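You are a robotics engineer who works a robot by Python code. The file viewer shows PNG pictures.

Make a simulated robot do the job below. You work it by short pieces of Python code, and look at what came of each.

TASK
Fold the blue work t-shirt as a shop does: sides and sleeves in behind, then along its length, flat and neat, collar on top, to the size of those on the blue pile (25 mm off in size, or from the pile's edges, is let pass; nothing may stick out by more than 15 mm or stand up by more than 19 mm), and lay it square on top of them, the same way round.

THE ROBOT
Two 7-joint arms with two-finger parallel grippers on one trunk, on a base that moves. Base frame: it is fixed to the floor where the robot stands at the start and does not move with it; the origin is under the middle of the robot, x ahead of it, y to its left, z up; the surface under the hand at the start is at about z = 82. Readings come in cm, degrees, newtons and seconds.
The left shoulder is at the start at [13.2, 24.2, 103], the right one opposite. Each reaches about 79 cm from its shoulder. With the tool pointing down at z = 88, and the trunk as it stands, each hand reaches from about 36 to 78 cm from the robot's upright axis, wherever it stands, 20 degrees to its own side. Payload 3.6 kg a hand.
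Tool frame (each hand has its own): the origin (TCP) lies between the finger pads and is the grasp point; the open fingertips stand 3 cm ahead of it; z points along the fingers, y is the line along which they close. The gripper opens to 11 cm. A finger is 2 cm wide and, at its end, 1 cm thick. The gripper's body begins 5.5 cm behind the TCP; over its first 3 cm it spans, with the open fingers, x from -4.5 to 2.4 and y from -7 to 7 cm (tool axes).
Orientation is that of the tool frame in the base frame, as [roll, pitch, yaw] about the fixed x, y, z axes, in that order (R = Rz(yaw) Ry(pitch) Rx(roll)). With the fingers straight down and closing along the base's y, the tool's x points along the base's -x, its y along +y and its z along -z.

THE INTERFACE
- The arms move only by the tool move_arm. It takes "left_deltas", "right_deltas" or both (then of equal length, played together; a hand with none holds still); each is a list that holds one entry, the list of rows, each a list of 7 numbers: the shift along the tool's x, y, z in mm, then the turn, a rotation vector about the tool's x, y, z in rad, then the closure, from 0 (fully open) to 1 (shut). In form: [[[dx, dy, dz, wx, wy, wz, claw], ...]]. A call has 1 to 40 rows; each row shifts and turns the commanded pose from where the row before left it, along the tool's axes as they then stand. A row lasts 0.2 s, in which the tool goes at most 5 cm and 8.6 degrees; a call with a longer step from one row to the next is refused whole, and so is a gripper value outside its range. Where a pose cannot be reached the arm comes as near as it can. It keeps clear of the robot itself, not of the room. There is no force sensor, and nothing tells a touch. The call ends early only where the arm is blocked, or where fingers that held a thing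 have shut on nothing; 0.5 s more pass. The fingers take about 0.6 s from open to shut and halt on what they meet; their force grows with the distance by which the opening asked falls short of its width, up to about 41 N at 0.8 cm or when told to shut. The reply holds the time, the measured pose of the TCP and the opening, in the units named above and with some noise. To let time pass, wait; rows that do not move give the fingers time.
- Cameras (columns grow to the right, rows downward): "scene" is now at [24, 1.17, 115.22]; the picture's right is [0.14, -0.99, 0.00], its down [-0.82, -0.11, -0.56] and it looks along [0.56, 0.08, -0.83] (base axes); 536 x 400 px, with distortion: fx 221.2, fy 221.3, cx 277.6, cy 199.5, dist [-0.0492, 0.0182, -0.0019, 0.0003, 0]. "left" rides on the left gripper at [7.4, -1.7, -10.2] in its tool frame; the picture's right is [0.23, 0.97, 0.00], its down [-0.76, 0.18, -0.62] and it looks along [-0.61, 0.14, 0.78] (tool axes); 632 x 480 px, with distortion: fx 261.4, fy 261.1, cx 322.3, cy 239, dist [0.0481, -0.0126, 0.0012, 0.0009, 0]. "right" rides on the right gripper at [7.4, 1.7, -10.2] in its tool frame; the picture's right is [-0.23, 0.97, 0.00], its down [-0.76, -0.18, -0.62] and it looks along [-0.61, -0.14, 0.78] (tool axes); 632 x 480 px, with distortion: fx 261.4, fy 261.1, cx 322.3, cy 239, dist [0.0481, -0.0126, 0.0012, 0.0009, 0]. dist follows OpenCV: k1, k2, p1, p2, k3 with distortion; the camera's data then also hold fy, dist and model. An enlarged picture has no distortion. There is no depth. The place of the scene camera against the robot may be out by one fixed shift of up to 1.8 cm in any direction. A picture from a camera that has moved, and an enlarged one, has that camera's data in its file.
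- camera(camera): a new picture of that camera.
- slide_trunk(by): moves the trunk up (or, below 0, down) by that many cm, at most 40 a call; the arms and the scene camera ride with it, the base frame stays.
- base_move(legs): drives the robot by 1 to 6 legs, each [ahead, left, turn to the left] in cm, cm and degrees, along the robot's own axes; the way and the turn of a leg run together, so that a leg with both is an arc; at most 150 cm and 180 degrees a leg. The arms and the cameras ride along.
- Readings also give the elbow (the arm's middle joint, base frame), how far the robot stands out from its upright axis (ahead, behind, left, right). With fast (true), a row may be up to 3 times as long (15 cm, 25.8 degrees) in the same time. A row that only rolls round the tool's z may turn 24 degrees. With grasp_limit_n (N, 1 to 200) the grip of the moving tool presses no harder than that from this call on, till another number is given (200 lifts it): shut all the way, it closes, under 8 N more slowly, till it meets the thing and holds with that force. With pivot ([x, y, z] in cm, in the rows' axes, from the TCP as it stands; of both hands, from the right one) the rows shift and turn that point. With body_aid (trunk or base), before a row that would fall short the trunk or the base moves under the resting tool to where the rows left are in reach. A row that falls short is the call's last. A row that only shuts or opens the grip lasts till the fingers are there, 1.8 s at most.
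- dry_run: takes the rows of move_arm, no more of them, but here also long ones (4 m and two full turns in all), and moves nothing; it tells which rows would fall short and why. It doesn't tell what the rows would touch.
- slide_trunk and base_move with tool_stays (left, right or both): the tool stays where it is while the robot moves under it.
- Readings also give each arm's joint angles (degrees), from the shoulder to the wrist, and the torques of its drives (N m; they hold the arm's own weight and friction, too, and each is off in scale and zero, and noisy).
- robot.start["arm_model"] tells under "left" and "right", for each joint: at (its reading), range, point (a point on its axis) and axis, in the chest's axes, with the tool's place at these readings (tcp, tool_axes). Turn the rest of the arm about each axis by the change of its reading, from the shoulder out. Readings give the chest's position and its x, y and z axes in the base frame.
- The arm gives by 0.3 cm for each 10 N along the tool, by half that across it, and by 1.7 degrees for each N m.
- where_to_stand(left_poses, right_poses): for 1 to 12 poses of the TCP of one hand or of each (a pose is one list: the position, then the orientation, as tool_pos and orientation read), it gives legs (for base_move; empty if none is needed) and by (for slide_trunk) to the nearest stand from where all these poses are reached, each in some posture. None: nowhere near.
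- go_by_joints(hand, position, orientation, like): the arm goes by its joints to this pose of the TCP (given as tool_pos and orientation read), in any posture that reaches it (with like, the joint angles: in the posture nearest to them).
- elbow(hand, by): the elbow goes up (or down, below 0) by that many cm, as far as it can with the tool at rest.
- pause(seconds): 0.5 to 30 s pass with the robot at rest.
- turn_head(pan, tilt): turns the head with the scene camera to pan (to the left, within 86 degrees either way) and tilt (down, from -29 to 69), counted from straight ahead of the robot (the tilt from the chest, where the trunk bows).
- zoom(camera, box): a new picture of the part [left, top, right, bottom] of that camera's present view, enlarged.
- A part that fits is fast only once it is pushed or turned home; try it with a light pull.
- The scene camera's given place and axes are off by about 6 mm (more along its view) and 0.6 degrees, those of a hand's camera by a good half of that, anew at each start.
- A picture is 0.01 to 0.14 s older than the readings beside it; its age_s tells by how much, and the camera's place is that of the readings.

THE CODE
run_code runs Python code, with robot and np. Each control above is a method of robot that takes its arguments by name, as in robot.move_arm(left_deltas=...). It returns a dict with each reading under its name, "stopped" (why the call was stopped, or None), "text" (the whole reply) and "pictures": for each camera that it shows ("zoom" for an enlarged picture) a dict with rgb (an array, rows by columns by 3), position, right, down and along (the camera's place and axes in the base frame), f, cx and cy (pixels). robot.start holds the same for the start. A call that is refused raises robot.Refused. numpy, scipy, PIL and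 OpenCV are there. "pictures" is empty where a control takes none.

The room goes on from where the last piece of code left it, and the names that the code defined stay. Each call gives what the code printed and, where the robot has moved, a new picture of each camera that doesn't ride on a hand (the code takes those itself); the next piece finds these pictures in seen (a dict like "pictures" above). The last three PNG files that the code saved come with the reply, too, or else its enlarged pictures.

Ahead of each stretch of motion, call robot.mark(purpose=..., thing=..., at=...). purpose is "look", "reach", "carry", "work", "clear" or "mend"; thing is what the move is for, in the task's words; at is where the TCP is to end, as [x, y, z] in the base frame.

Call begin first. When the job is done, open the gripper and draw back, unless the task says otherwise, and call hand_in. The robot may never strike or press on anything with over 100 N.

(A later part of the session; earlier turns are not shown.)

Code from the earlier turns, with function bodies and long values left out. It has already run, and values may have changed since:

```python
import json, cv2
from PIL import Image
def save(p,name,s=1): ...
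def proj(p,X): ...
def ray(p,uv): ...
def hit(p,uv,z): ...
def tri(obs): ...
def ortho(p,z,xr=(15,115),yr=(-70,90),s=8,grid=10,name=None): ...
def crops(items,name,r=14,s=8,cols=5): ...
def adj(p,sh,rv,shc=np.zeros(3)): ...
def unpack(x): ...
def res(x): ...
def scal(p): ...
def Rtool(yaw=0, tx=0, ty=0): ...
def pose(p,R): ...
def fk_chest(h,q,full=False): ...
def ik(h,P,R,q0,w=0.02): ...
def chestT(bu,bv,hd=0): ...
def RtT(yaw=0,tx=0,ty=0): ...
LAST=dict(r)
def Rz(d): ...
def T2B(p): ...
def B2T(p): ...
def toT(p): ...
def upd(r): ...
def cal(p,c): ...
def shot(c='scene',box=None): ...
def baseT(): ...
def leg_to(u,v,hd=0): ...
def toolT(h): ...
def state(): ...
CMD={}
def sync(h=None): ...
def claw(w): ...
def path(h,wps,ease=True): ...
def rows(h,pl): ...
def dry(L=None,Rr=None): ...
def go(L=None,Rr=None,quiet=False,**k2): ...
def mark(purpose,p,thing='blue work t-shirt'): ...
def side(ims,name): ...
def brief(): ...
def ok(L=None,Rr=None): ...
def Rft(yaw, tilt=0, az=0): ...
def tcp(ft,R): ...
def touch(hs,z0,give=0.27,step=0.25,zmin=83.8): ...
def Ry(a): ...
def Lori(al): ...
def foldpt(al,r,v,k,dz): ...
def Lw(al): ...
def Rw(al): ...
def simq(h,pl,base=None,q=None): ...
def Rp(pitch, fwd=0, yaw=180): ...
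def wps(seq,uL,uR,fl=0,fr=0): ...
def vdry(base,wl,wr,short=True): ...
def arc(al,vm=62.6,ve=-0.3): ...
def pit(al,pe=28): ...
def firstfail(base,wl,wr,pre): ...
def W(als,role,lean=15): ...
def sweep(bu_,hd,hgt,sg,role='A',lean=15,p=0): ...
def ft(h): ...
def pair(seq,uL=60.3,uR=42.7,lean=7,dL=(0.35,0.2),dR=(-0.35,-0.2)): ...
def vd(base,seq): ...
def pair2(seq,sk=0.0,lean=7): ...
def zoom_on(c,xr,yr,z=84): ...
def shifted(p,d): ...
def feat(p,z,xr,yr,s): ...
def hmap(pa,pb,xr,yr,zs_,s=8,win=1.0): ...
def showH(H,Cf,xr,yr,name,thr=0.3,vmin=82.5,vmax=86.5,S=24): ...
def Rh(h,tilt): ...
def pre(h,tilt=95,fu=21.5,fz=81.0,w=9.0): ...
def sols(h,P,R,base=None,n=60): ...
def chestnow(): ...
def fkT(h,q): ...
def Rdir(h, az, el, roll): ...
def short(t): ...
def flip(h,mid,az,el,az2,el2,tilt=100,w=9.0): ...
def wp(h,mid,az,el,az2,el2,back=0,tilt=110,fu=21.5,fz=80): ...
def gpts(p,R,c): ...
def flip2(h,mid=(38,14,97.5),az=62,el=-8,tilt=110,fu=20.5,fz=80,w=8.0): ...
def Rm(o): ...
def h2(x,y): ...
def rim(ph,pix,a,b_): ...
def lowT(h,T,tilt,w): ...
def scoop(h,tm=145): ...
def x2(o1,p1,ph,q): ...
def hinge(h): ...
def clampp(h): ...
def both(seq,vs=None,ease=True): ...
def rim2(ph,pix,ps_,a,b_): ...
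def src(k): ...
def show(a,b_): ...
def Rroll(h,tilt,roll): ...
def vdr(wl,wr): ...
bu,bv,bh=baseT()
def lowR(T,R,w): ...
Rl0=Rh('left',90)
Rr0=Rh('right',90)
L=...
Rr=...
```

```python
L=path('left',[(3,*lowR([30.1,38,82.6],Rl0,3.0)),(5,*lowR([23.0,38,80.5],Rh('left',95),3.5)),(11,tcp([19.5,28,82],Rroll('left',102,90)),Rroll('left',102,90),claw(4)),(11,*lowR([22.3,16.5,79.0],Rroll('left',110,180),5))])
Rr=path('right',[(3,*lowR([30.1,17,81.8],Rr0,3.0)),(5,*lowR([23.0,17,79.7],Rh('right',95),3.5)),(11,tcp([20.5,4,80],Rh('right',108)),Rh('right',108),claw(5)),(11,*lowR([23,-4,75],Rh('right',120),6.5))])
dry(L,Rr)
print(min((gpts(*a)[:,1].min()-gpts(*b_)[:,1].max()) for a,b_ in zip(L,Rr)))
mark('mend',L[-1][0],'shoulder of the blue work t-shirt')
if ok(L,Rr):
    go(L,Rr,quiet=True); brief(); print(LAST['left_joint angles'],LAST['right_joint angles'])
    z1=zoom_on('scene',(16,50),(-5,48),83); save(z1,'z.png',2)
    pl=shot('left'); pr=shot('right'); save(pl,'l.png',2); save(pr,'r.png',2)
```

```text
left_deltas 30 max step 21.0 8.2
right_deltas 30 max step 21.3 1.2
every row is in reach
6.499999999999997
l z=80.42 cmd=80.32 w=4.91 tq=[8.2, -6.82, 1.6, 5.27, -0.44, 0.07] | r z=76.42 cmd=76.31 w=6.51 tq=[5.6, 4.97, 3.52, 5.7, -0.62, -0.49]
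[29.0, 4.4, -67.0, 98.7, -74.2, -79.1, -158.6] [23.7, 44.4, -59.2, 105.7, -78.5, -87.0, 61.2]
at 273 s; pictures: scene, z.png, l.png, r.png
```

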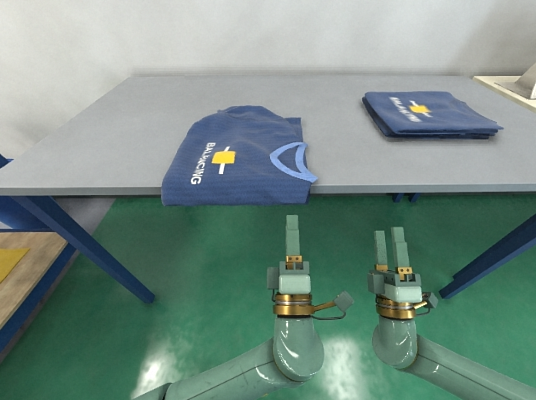

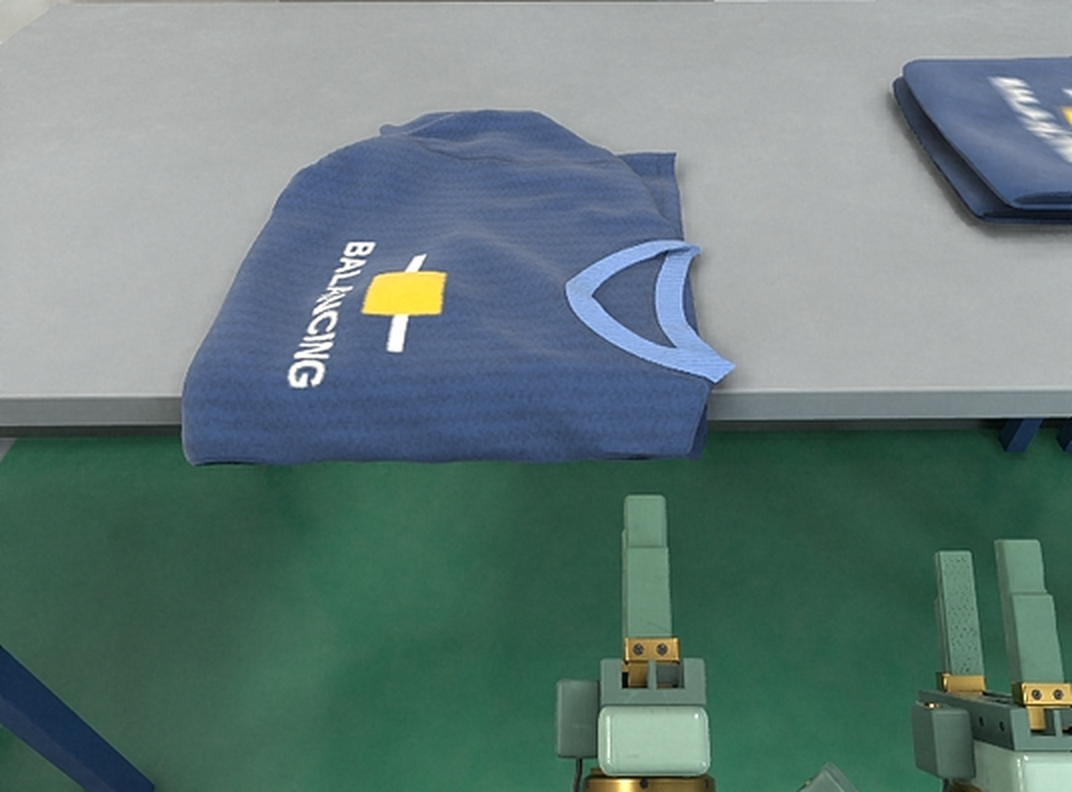

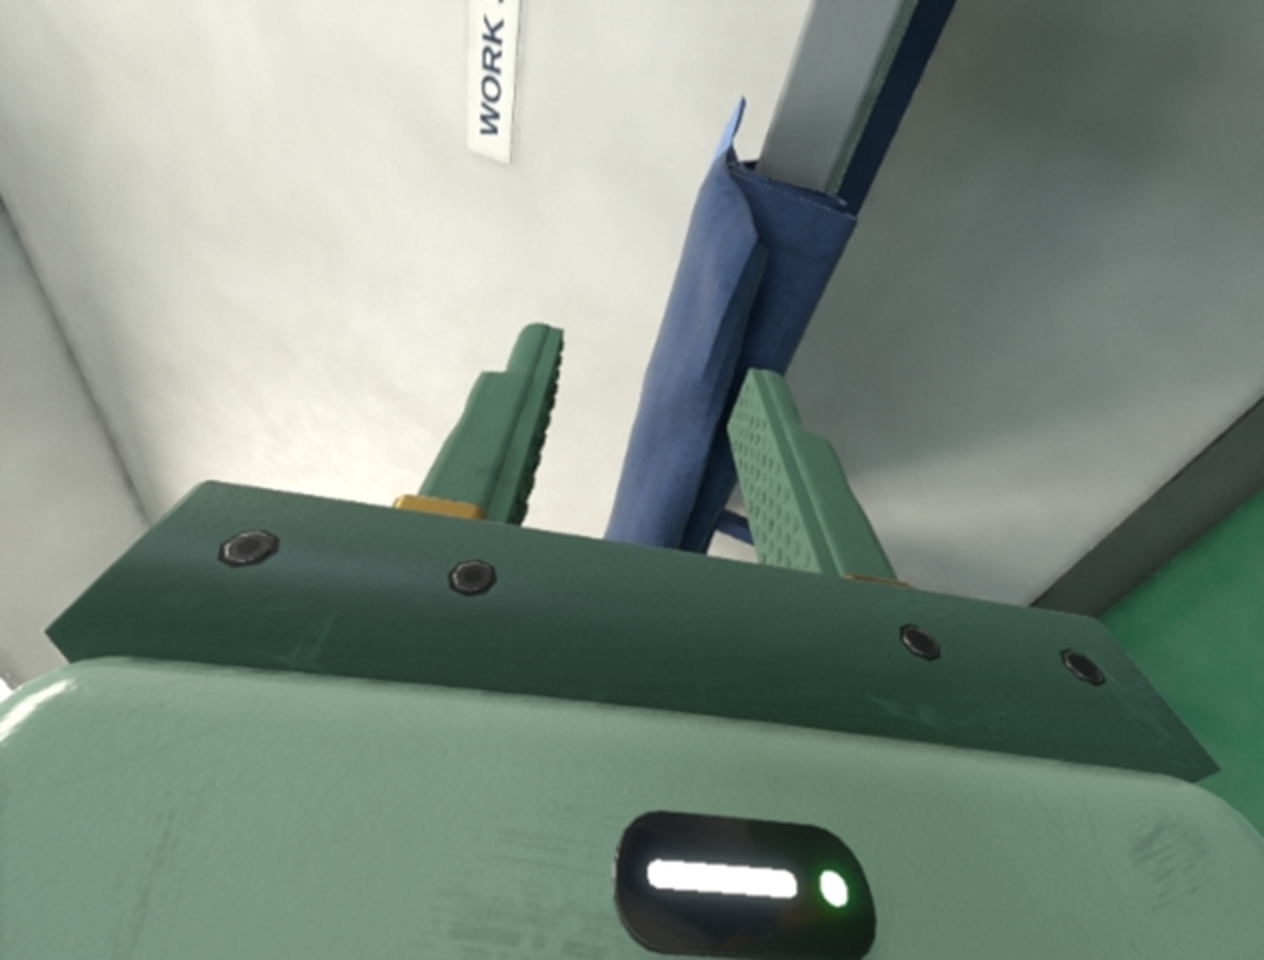

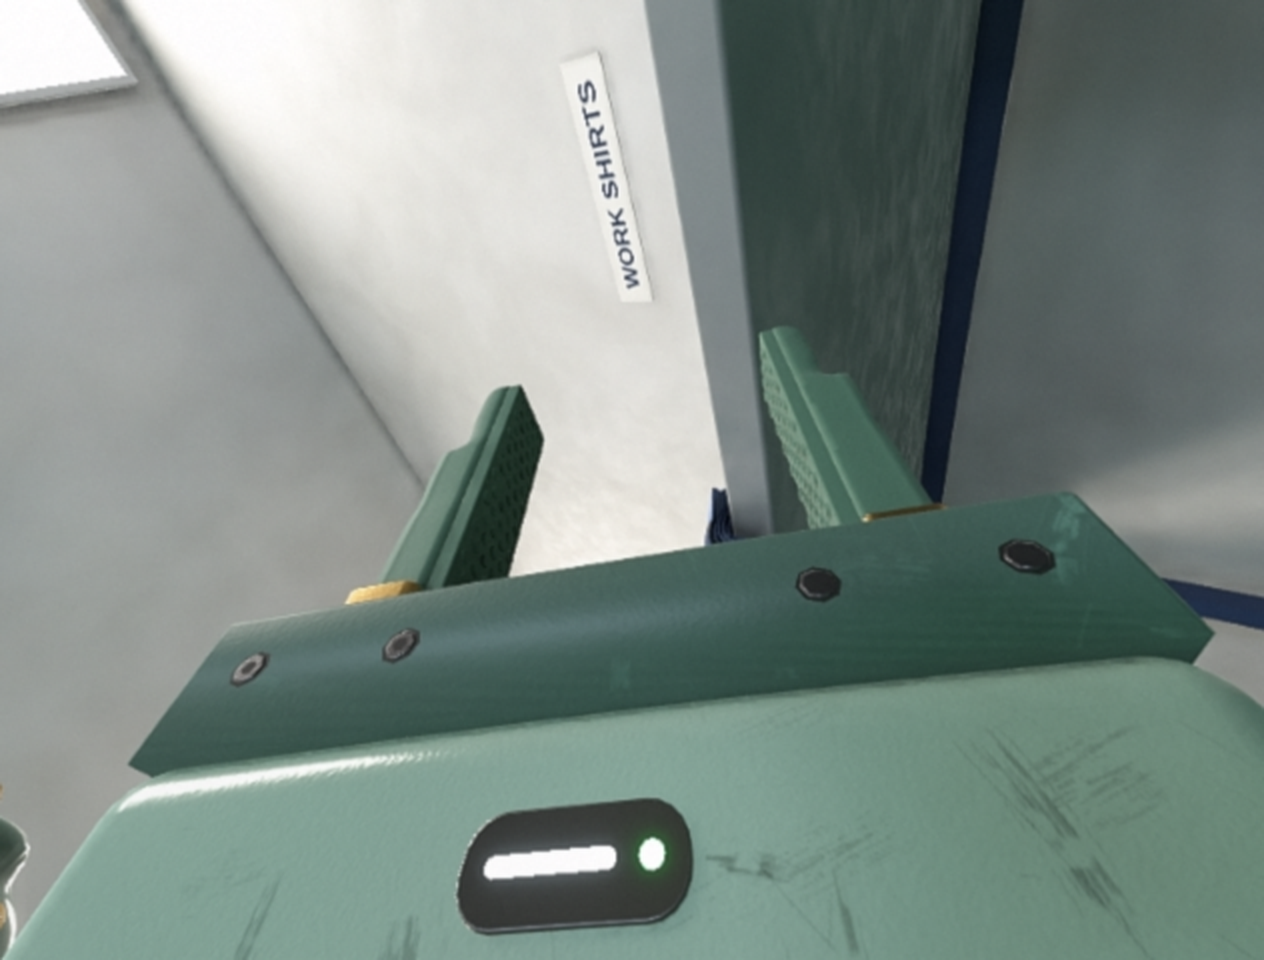

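```python
print(pl['position'])
print('bottom corner',tri([(z1,h2(700,457)),(pl,h2(857,217))]))
print('top corner',tri([(z1,h2(690,456)),(pl,h2(761,243))]))
print('collar tip',tri([(z1,h2(735,368)),(pl,h2(744,97))]))
print('top rim lower boundary'); rim(pl,[(767,262),(745,340),(722,420),(690,520)],(400,463),(685,457))
print('top rim lit boundary'); rim(pl,[(745,290),(715,360)],(400,463),(685,457))
print('bottom rim'); rim(pl,[(857,217),(815,310),(790,365)],(400,463),(700,457))
print('table top'); rim(pl,[(808,10),(762,160)],(50,397),(1000,389))
print('table bottom'); rim(pl,[(903,10),(830,185)],(50,424),(1000,417))
q=shot('left',[330,40,470,200]); save(q,'l.png',2)
```

```text
[ 8.59  9.11 78.59]
bottom corner (array([28.9 , 11.74, 77.8 ]), [array([ 0.7, -0.2]), array([-0.3,  1.7])])
top corner (array([26.69, 12.86, 80.28]), [array([ 0.5, -0.2]), array([-0.1,  1.2])])
collar tip (array([31.77,  9.72, 83.04]), [array([ 1.1, -0.2]), array([-0.2,  2.6])])
top rim lower boundary
    (767, 262) [26.9  13.31 79.93]
    (745, 340) [27.01 15.98 79.72]
    (722, 420) [27.13 19.38 79.48]
    (690, 520) [27.2  24.91 79.23]
top rim lit boundary
    (745, 290) [26.56 14.24 80.27]
    (715, 360) [26.33 16.78 80.44]
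bottom rim
    (857, 217) [28.83 11.64 77.84]
    (815, 310) [28.74 14.74 77.85]
    (790, 365) [28.66 16.93 77.86]
table top
    (808, 10) [31.02  7.11 81.73]
    (762, 160) [31.03 11.12 81.66]
table bottom
    (903, 10) [31.23  6.58 79.02]
    (830, 185) [31.12 11.24 79.08]
at 273 s; pictures: l.png
```

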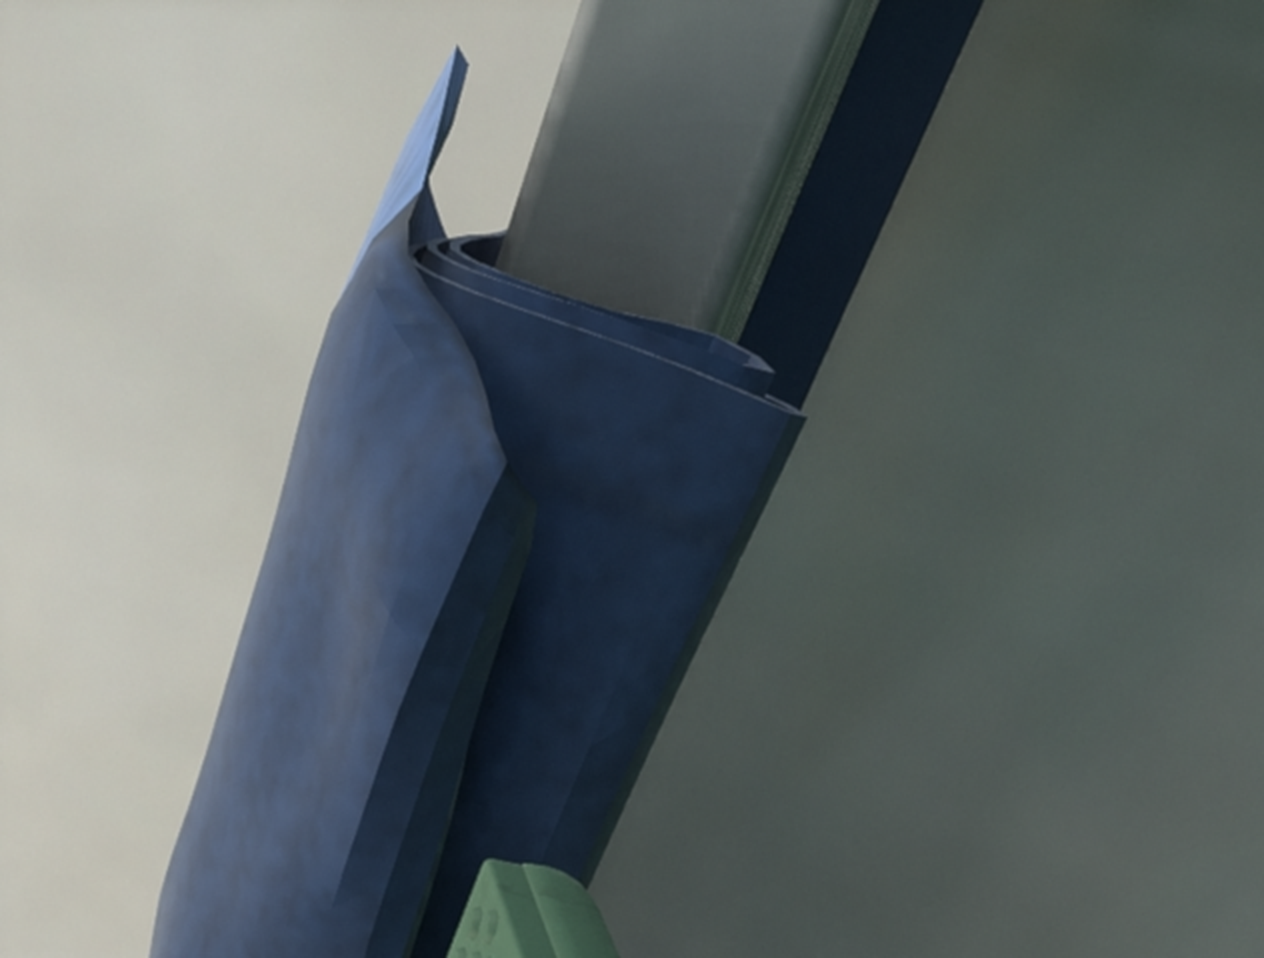

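```python
RL=lambda t:Rroll('left',t,180)
L=path('left',[(5,*lowR([26.6,16.2,77.6],RL(135),5.5)),(3,*lowR([28.2,16.2,79.3],RL(138),5.5)),(2,*lowR([28.6,16.2,80.6],RL(135),5.5)),(3,*lowR([29.0,16.2,82.0],RL(120),5.3)),(3,*lowR([29.5,16.2,83.1],RL(102),5.0)),(3,*lowR([30.3,16.2,83.9],RL(90),4.5))])
dry(L)
if ok(L):
    go(L,quiet=True); brief(); print(LAST['left_joint angles'])
    z1=zoom_on('scene',(16,50),(-5,48),83); save(z1,'z.png',2)
    pl=shot('left'); save(pl,'l.png',2)
```

```text
left_deltas 19 max step 14.3 6.0
every row is in reach
l z=86.24 cmd=86.15 w=4.51 tq=[15.02, -6.82, 4.3, 4.34, -0.51, 0.1] | r z=76.42 cmd=76.31 w=6.51 tq=[5.26, 5.06, 3.25, 5.87, -0.55, -0.48]
[53.6, 4.6, -69.1, 106.0, -19.8, -96.8, -172.1]
at 277 s; pictures: scene, z.png, l.png
```

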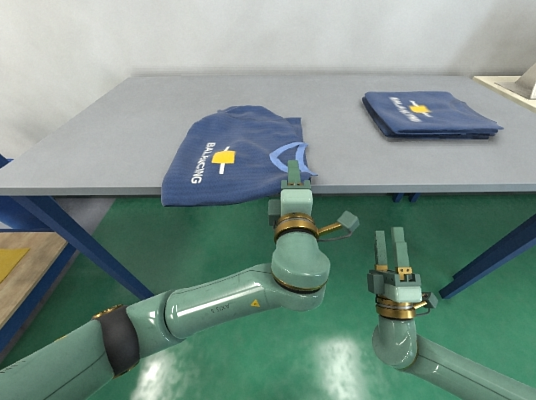

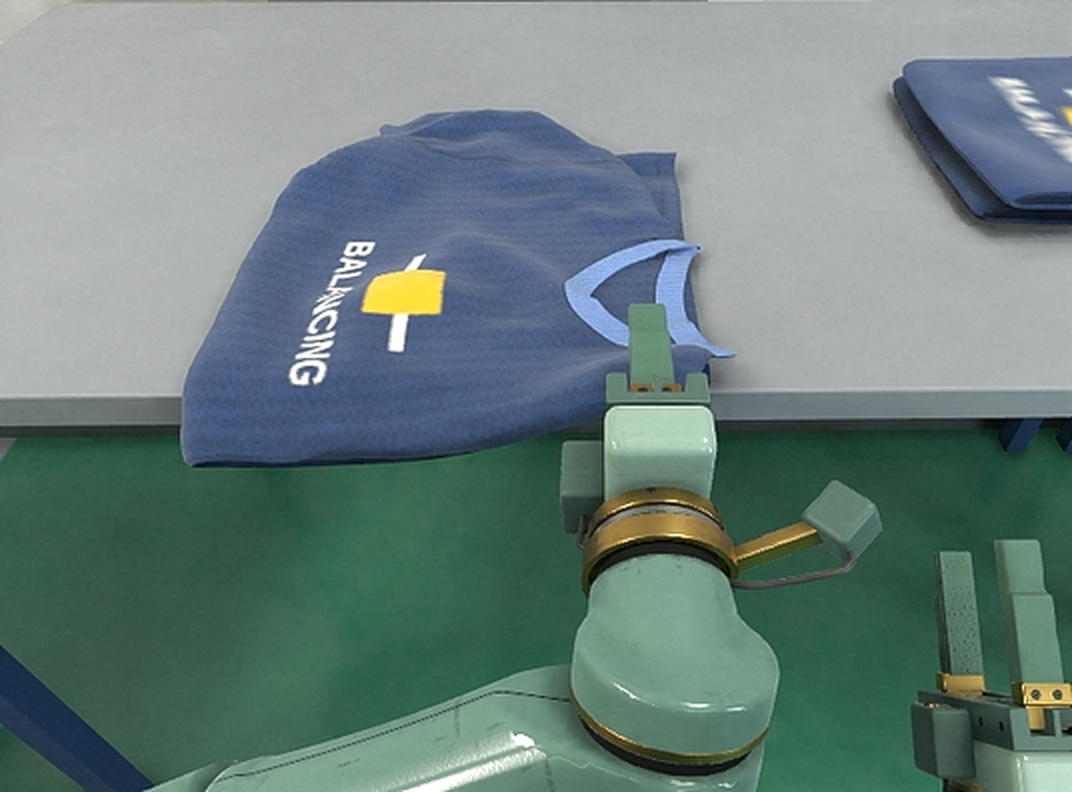

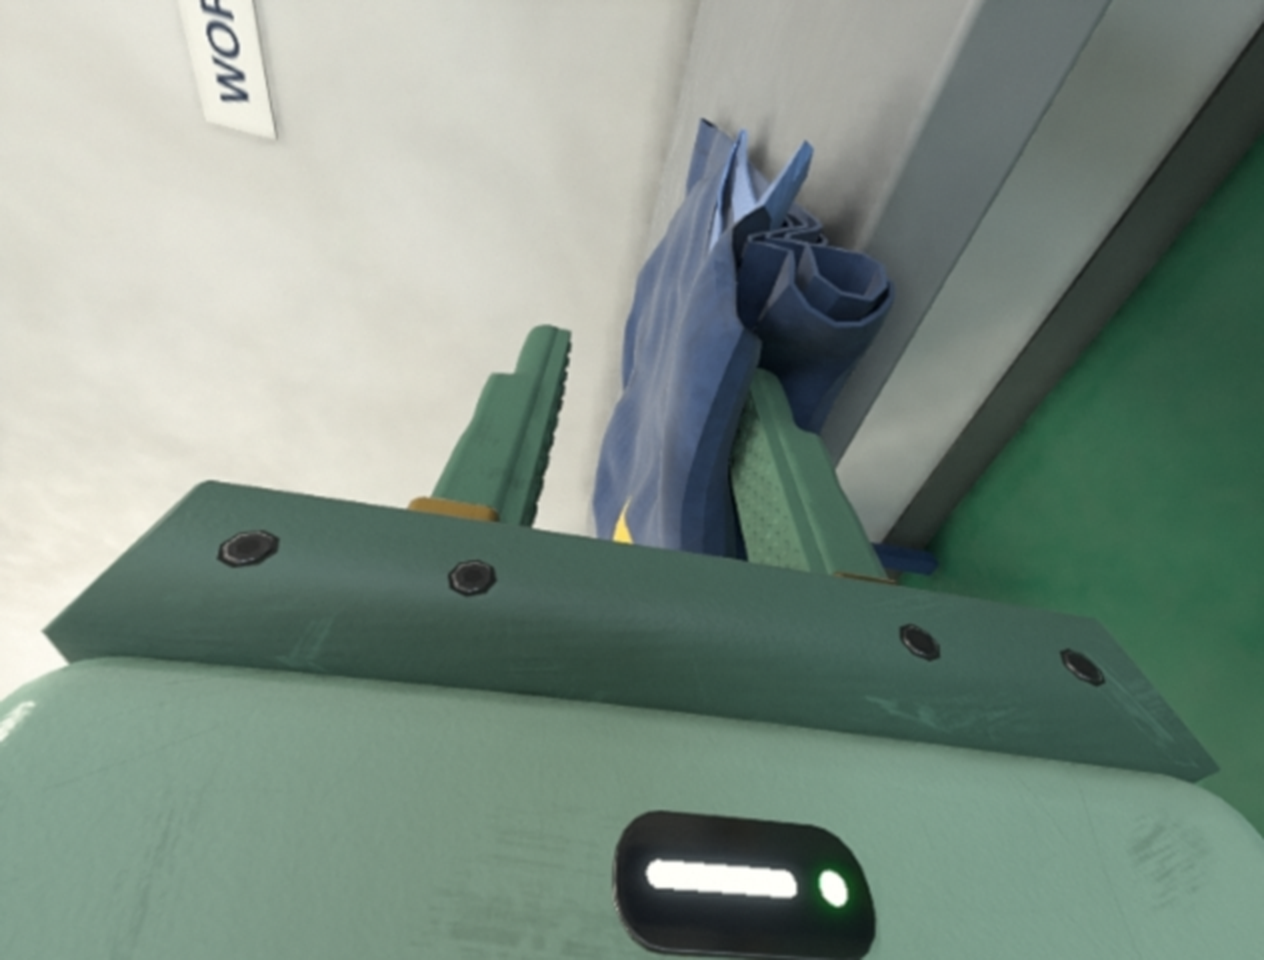

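```python
q=shot('left',[280,70,490,300])
im=q['rgb'].copy(); p,R=toolT('left'); w=LAST['left_gripper_width']/2; sg=-np.sign(R[2,1])
for d in range(0,6):
    a,b_=proj(q,np.array([p+R@[x,sg*w,3-d] for x in (-1,1)]))
    cv2.line(im,tuple(int(k) for k in a),tuple(int(k) for k in b_),(255,0,0),1); cv2.putText(im,str(d),tuple(int(k) for k in b_),0,.4,(255,255,0),1)
Image.fromarray(im).resize((im.shape[1]*2,im.shape[0]*2),Image.LANCZOS).save('l.png')
zz=shot('scene',[235,140,335,215]); save(zz,'z.png',2)
```

```text
at 277 s; pictures: l.png, z.png
```

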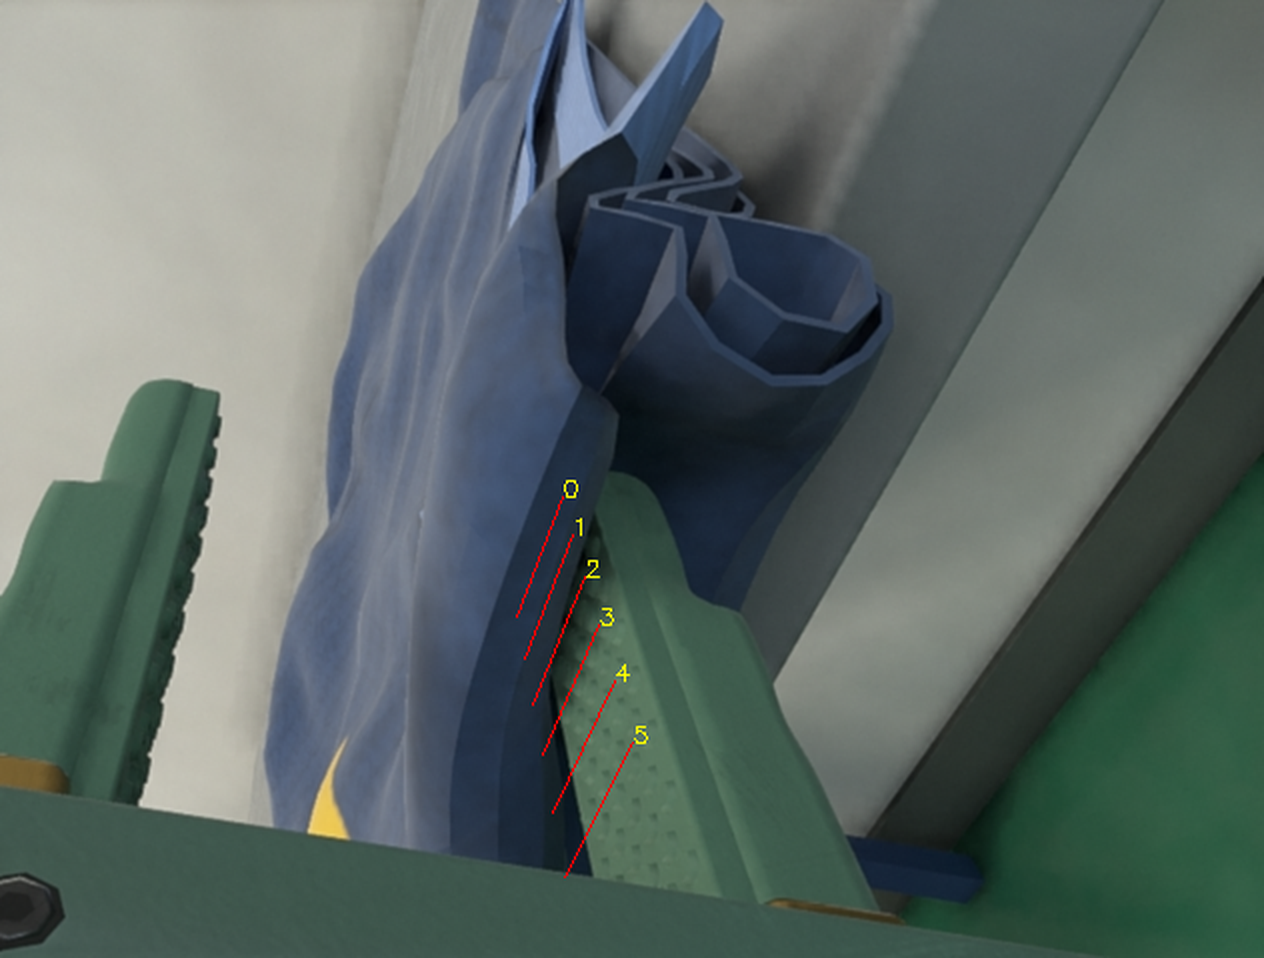

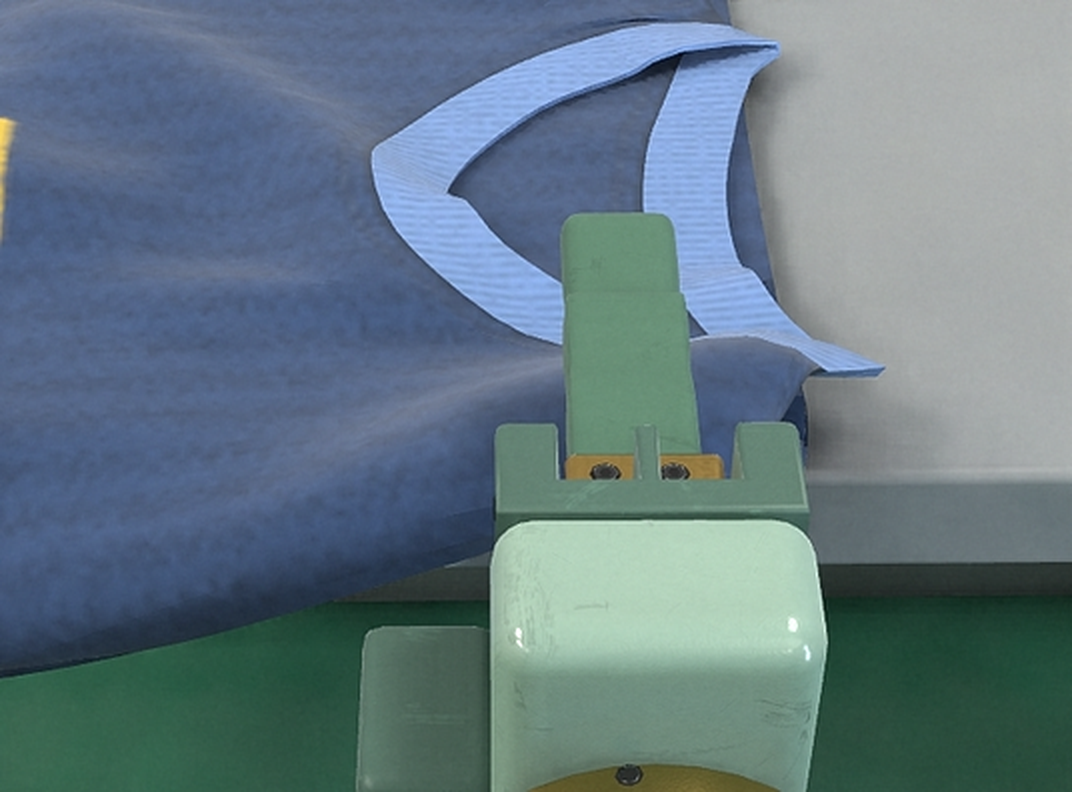

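```python
p,R,c=lowR([30.1,16.2,83.9],RL(90),0.5)
L=path('left',[(6,p,R,claw(0.5))],ease=False)+[(p,R,1.0)]*2
assert ok(L); go(L,quiet=True); brief()
pl=shot('left',[280,70,490,300])
L=path('left',[(5,p+[-3.2,0,-0.5],R,1.0)])
assert ok(L); go(L,quiet=True); brief()
q=shot('left',[280,70,490,300]); side([pl['rgb'],q['rgb']],'h.png')
z1=zoom_on('scene',(16,50),(-5,48),83); save(z1,'z.png',2)
```

```text
l z=84.35 cmd=84.15 w=0.42 tq=[15.64, -5.89, 4.65, 3.83, -0.57, 0.04] | r z=76.42 cmd=76.31 w=6.51 tq=[5.39, 5.7, 3.42, 4.97, -0.6, -0.45]
l z=83.87 cmd=83.65 w=0.42 tq=[13.85, -6.26, 4.41, 4.03, -0.61, -0.06] | r z=76.43 cmd=76.31 w=6.51 tq=[5.27, 5.09, 2.89, 5.5, -0.64, -0.44]
at 281 s; pictures: scene, h.png, z.png
```

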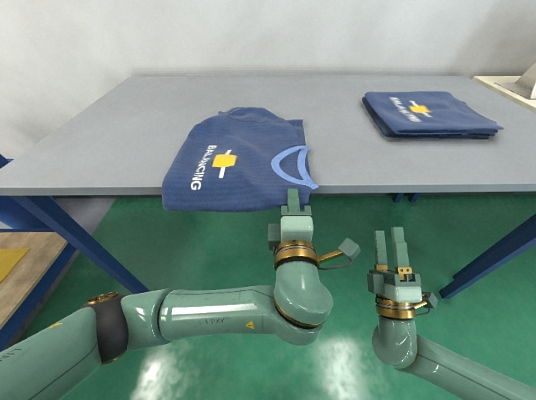

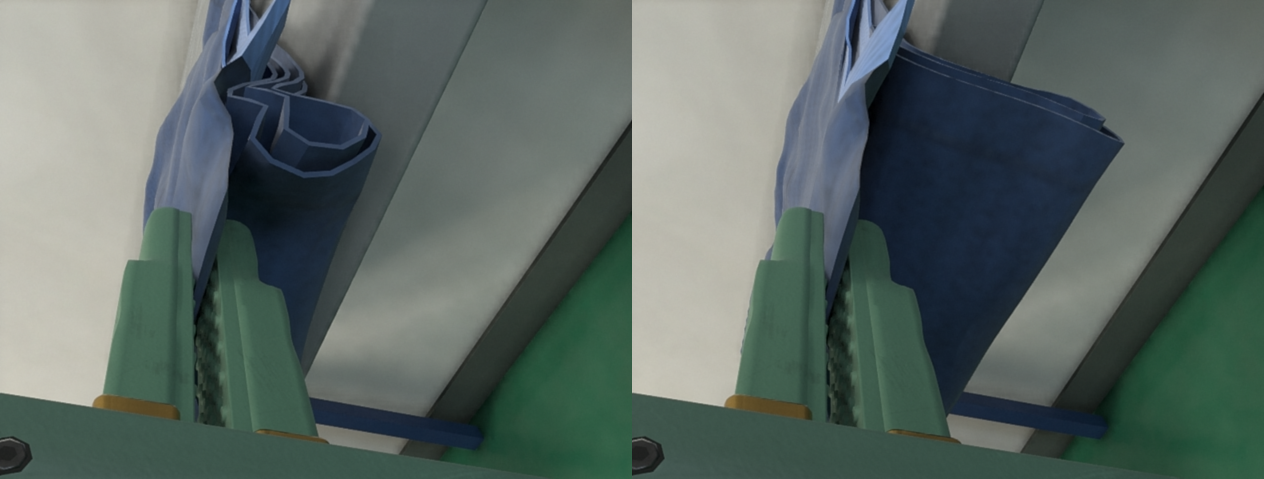

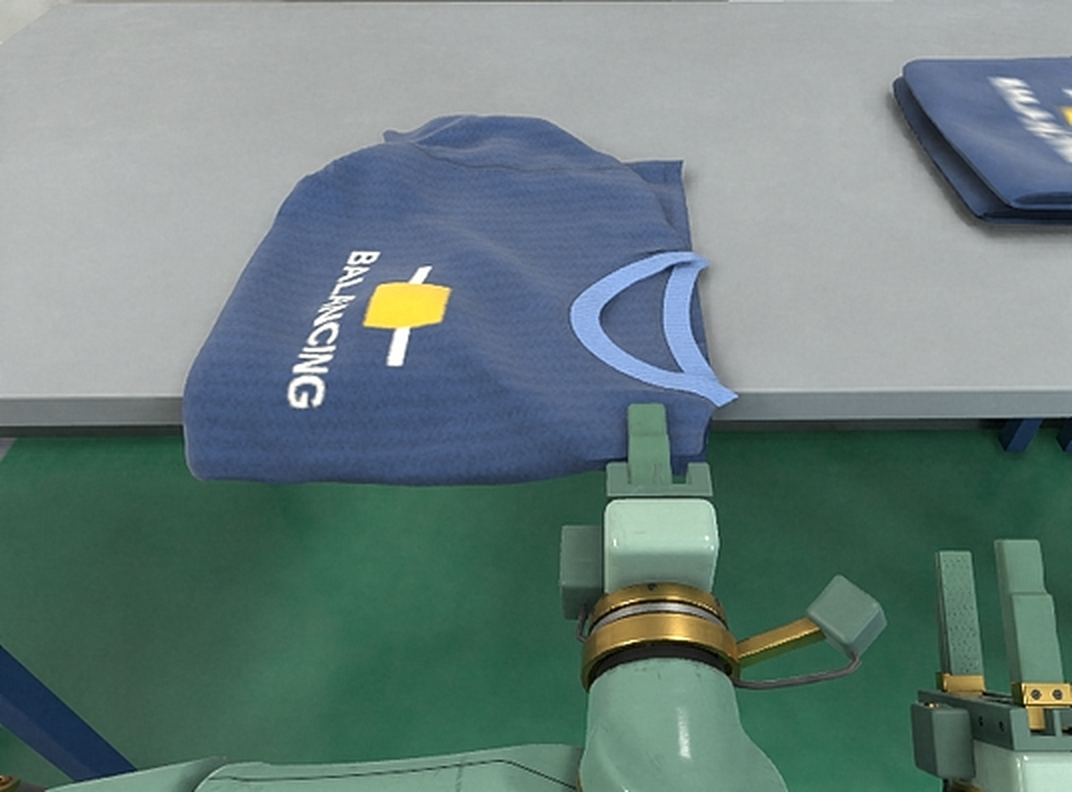

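```python
Ra=Rroll('left',90,172); Rb=Rroll('left',88,135)
L=path('left',[(5,tcp([29,18.5,90.5],Ra),Ra,None),(9,tcp([33,29,97.5],Rb),Rb,None)])
Rr=path('right',[(5,*lowT('right',[23,-1,73],125,6.5)),(9,*lowT('right',[25.5,14.8,71.5],138,6.5))])
dry(L,Rr)
mark('mend',Rr[-1][0],'hem of the blue work t-shirt')
if ok(L,Rr):
    go(L,Rr,quiet=True); brief(); print(LAST['left_joint angles'],LAST['right_joint angles'])
    z1=zoom_on('scene',(16,50),(-5,48),83); save(z1,'z.png',2)
    pr=shot('right'); save(pr,'r.png',2)
```

```text
left_deltas 14 max step 17.1 4.1
right_deltas 14 max step 24.8 1.4
every row is in reach
l z=97.78 cmd=97.60 w=0.4 tq=[16.56, -1.33, 4.61, 2.78, -0.55, 0.23] | r z=71.52 cmd=71.45 w=6.51 tq=[8.06, -3.75, 0.69, 5.13, -0.39, -0.27]
[62.9, 21.5, -52.3, 127.1, 8.7, -101.8, -139.0] [34.8, 2.5, -62.0, 55.2, -95.5, -108.6, 80.3]
at 285 s; pictures: scene, z.png, r.png
```

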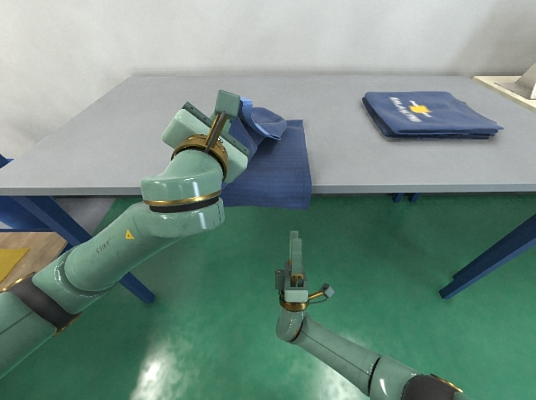

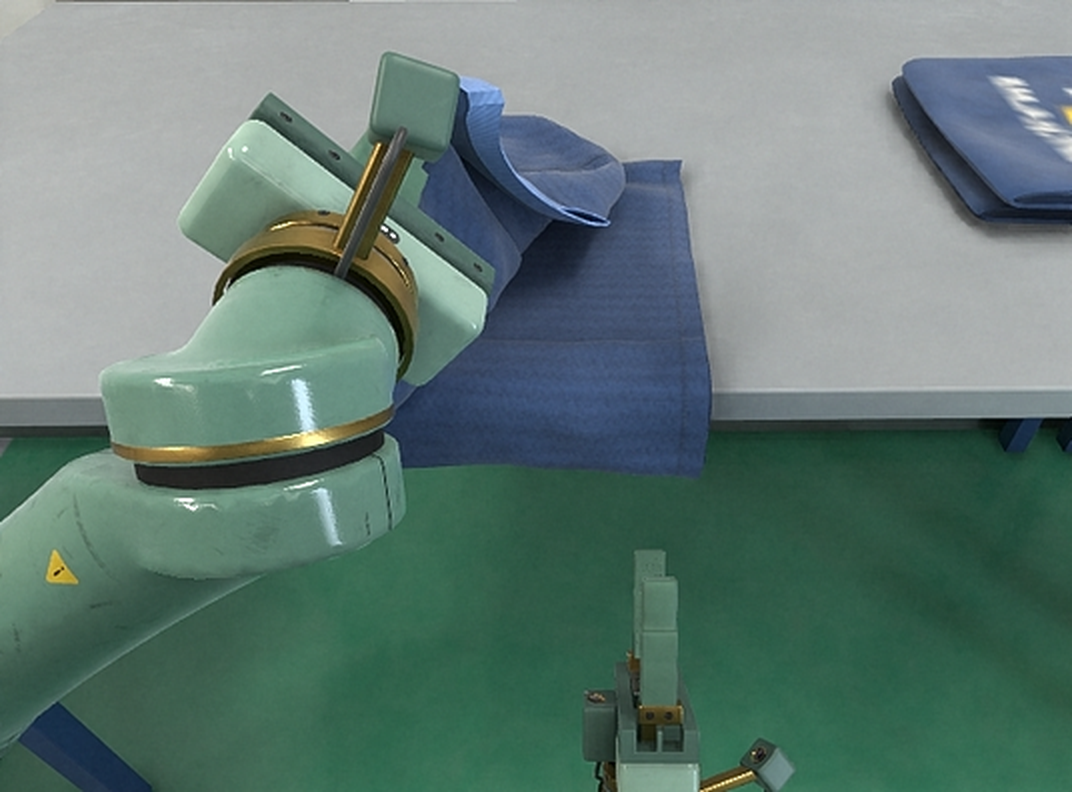

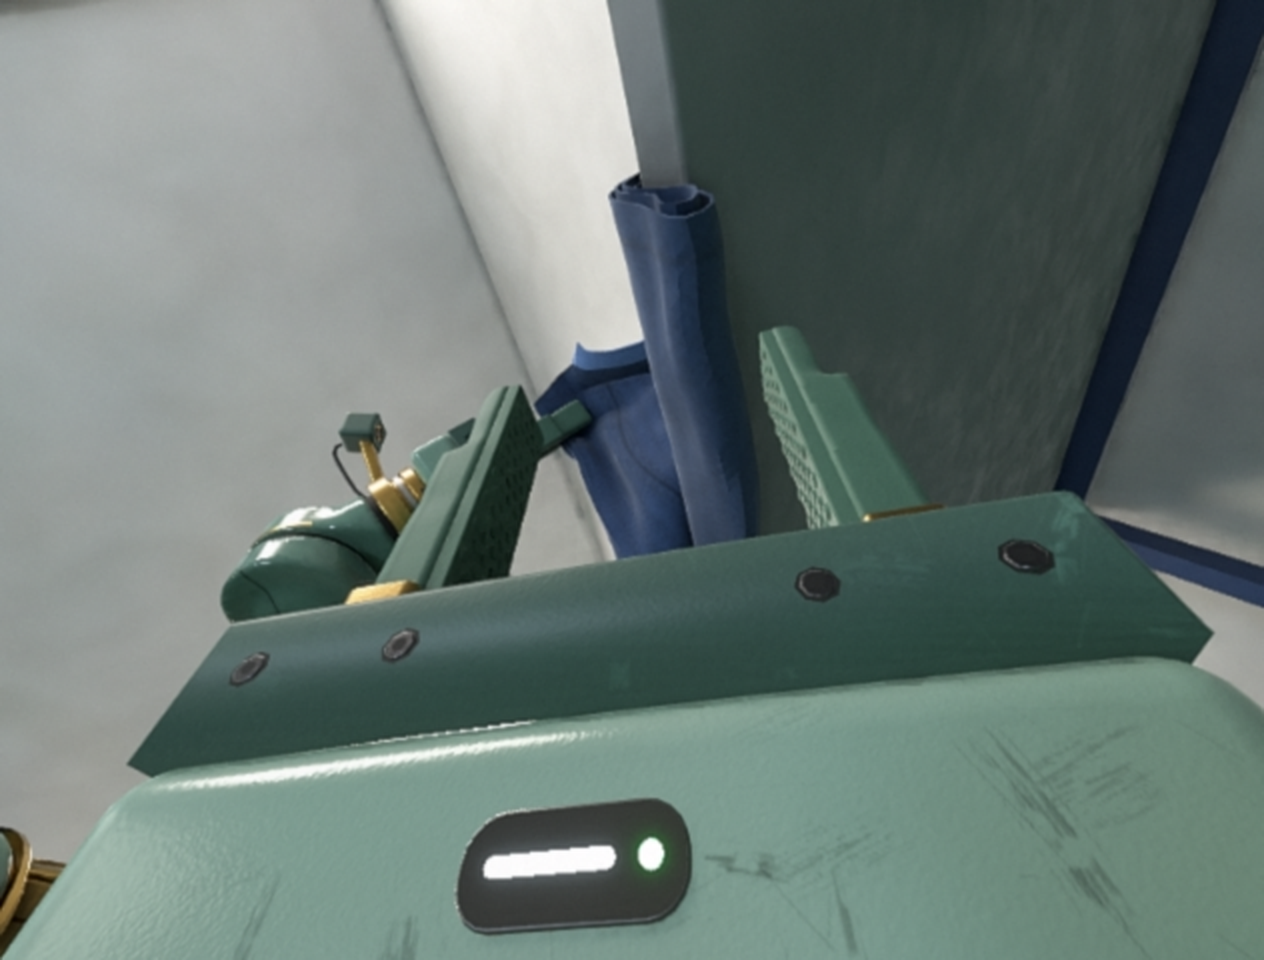

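```python
print('rim',tri([(z1,h2(700,475)),(pr,h2(690,216))]))
Rr=path('right',[(4,*lowT('right',[30.6,14.6,73.6],138,6.5)),(3,*lowT('right',[31.8,14.6,76.0],140,6.5)),(2,*lowT('right',[31.0,14.6,77.7],140,6.5)),(3,*lowT('right',[29.4,14.6,78.7],128,5.5)),(4,*lowT('right',[28.3,14.6,80.2],108,4.5)),(3,*lowT('right',[28.0,14.6,81.5],92,3.5))])
dry(None,Rr)
if ok(None,Rr):
    go(None,Rr,quiet=True); brief()
    z1=zoom_on('scene',(16,50),(-5,48),83); save(z1,'z.png',2)
    pr=shot('right'); save(pr,'r.png',2)
```

```text
rim (array([28.52, 11.71, 76.4 ]), [array([-0.4,  0.1]), array([-0.3, -1. ])])
right_deltas 19 max step 17.4 5.3
every row is in reach
l z=97.74 cmd=97.60 w=0.4 tq=[17.15, -1.47, 4.85, 2.99, -0.5, 0.27] | r z=83.29 cmd=83.14 w=3.55 tq=[7.01, -2.7, 1.97, 6.32, -0.7, 0.09]
at 289 s; pictures: scene, z.png, r.png
```

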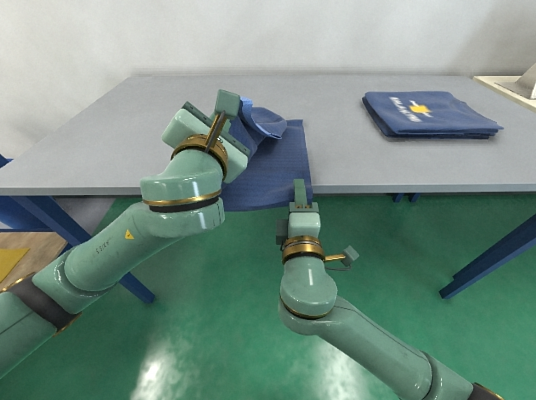

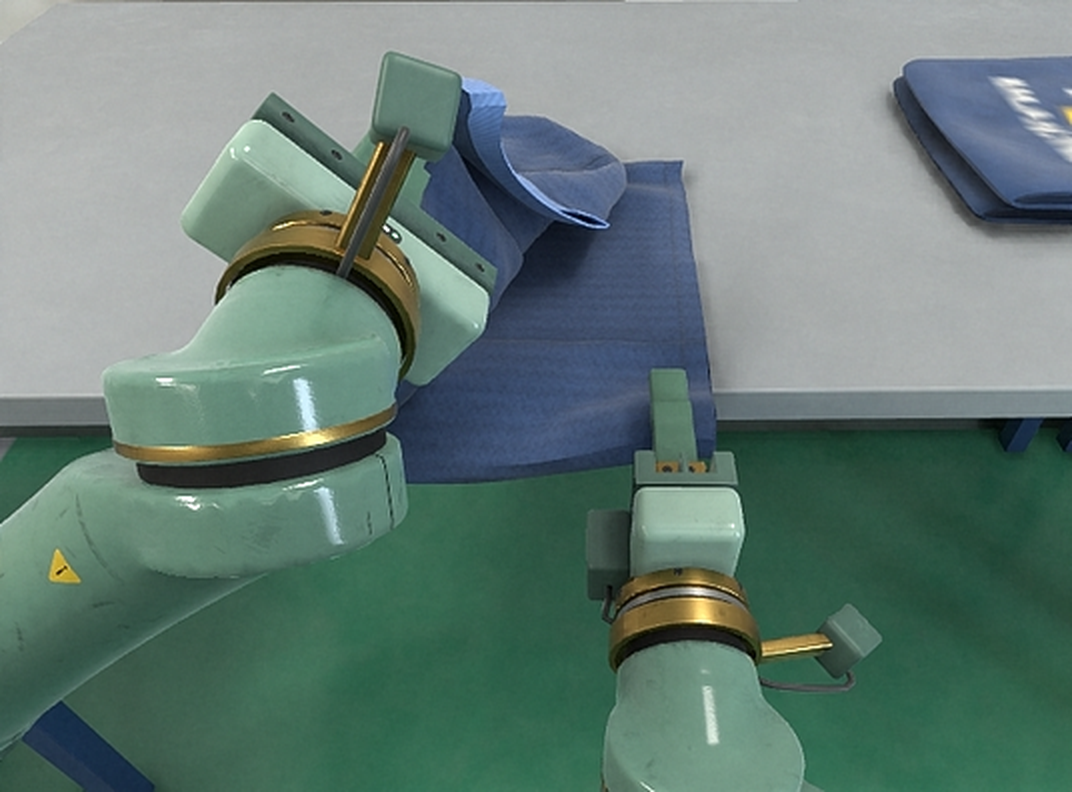

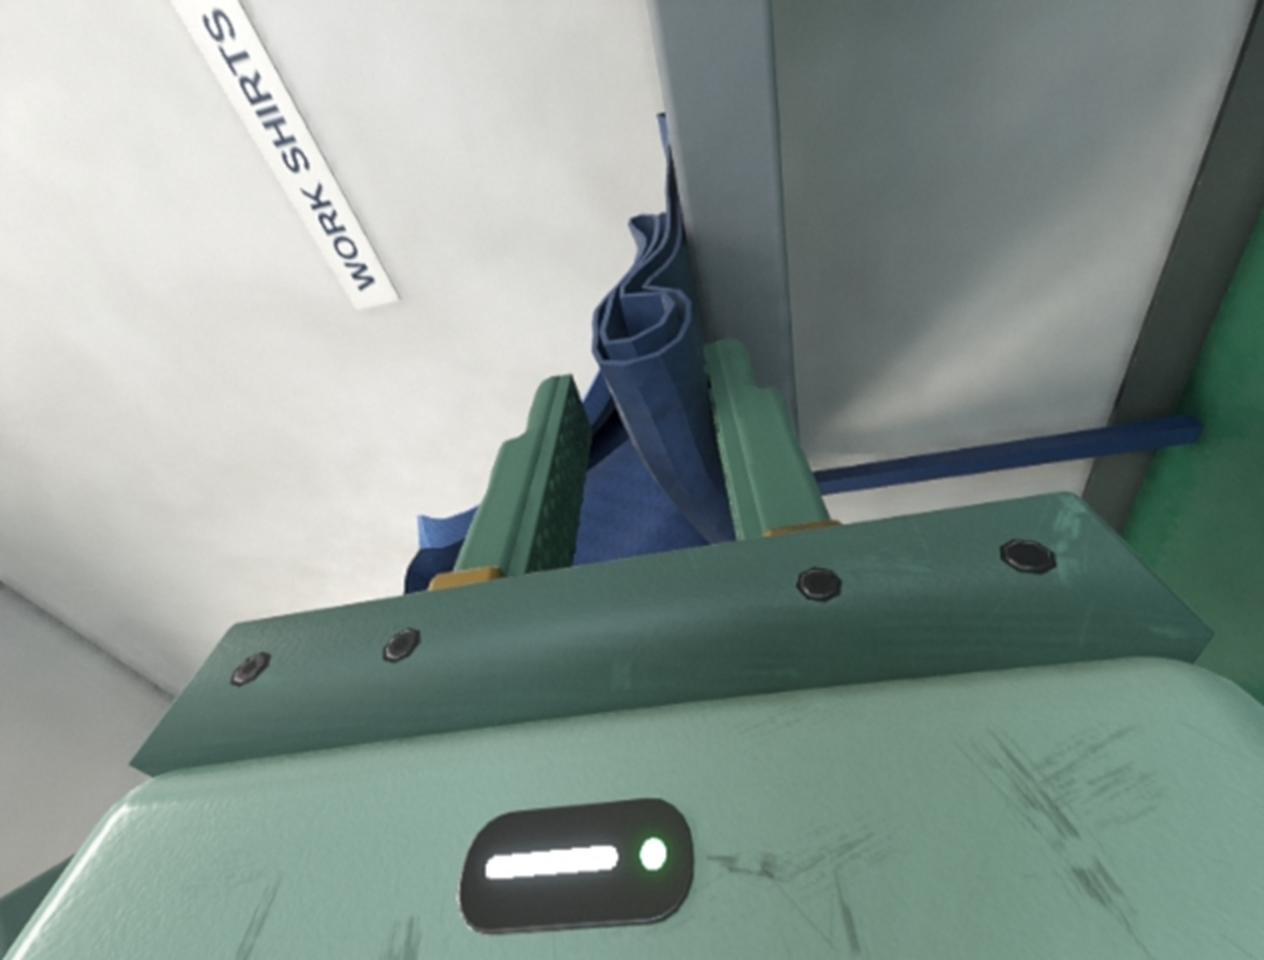

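```python
p,R,c=lowT('right',[28.0,14.6,81.9],92,0.5)
Rr=path('right',[(5,p,R,claw(0.5))],ease=False)+[(p,R,1.0)]*2
assert ok(None,Rr); go(None,Rr,quiet=True); brief()
pr=shot('right',[200,60,460,300]); save(pr,'r.png',1.5)
def RLr(t,r): return Rroll('left',t,r)
def openp():
    L=path('left',[(7,tcp([38,40,107],RLr(88,92)),RLr(88,92),None),(7,tcp([43,53,114],RLr(88,45)),RLr(88,45),None),(7,tcp([47,62.5,121],RLr(88,0)),RLr(88,0),None),(6,tcp([50,64.5,131],RLr(88,0)),RLr(88,0),None)])
    Rr=path('right',[(7,tcp([32,13,91],Rh('right',90)),Rh('right',90),None),(7,tcp([39,10,103],Rh('right',88)),Rh('right',88),None),(7,tcp([46,7,117],Rh('right',88)),Rh('right',88),None),(6,tcp([50,6,130.3],Rh('right',88)),Rh('right',88),None)])
    return L,Rr
L,Rr=openp(); dry(L,Rr)
print([round(float(np.linalg.norm((a[0]+3*a[1][:,2])-(b_[0]+3*b_[1][:,2]))),1) for a,b_ in zip(L,Rr)])
```

```text
l z=97.75 cmd=97.60 w=0.4 tq=[17.04, -0.91, 4.82, 2.93, -0.5, 0.31] | r z=82.11 cmd=82.05 w=0.4 tq=[8.42, -1.99, 2.67, 6.85, -0.77, 0.18]
left_deltas 27 max step 23.2 6.7
right_deltas 27 max step 23.7 0.3
every row is in reach
[23.1, 24.6, 26.0, 27.5, 28.9, 30.4, 32.0, 33.6, 35.3, 37.1, 39.0, 40.9, 42.8, 44.6, 46.3, 48.2, 50.0, 51.8, 53.4, 54.7, 55.7, 56.3, 57.0, 57.6, 58.0, 58.4, 58.5]
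at 291 s; pictures: scene, r.png
```

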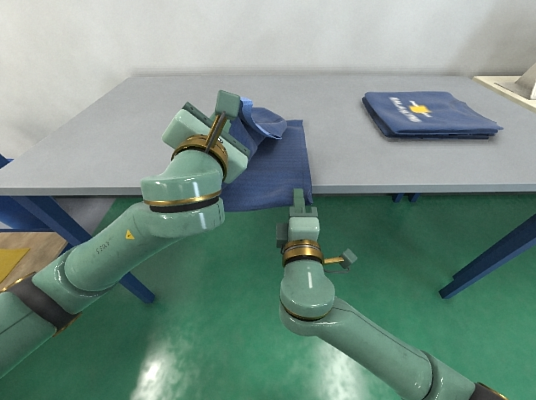

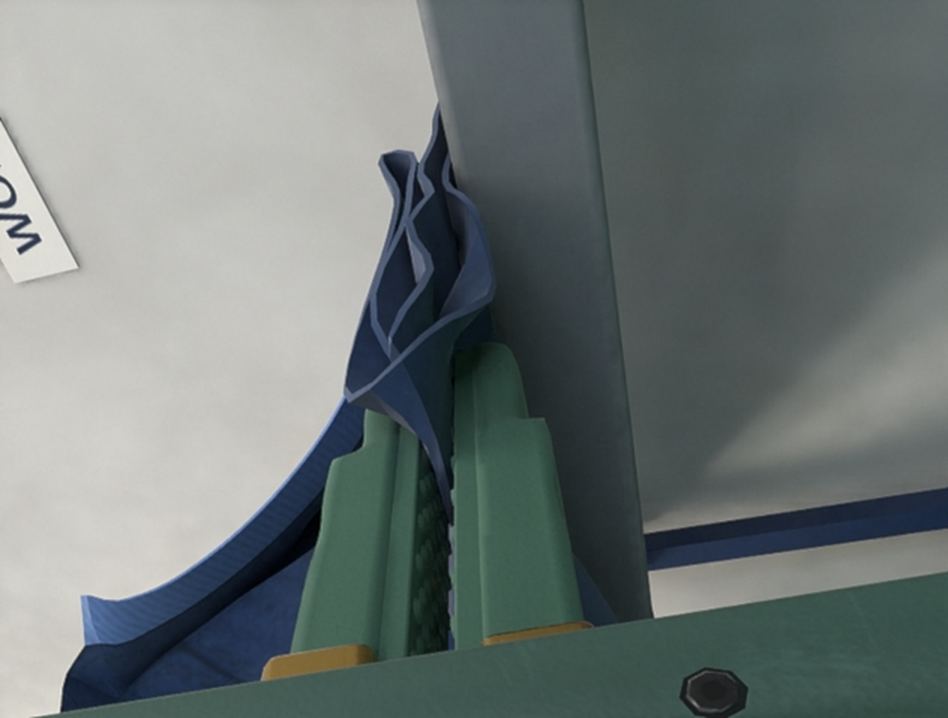

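```python
mark('mend',L[-1][0])
if ok(L,Rr):
    go(L,Rr,quiet=True); brief(); print(LAST['left_joint angles'],LAST['right_joint angles'])
    pl=shot('left'); pr=shot('right'); side([pl['rgb'],pr['rgb']],'h.png')
    s=shot('scene'); save(s,'s.png',2)
```

```text
l z=131.26 cmd=131.10 w=0.4 tq=[25.26, -1.39, -0.09, 4.39, 0.35, 0.98] | r z=130.44 cmd=130.40 w=0.4 tq=[18.75, 0.66, 1.82, 4.28, -0.38, 0.57]
[117.7, 19.8, 8.4, 45.8, 39.9, -72.9, -91.8] [111.8, -2.0, -20.3, 62.4, 22.7, -80.7, -46.2]
at 299 s; pictures: scene, h.png, s.png
```

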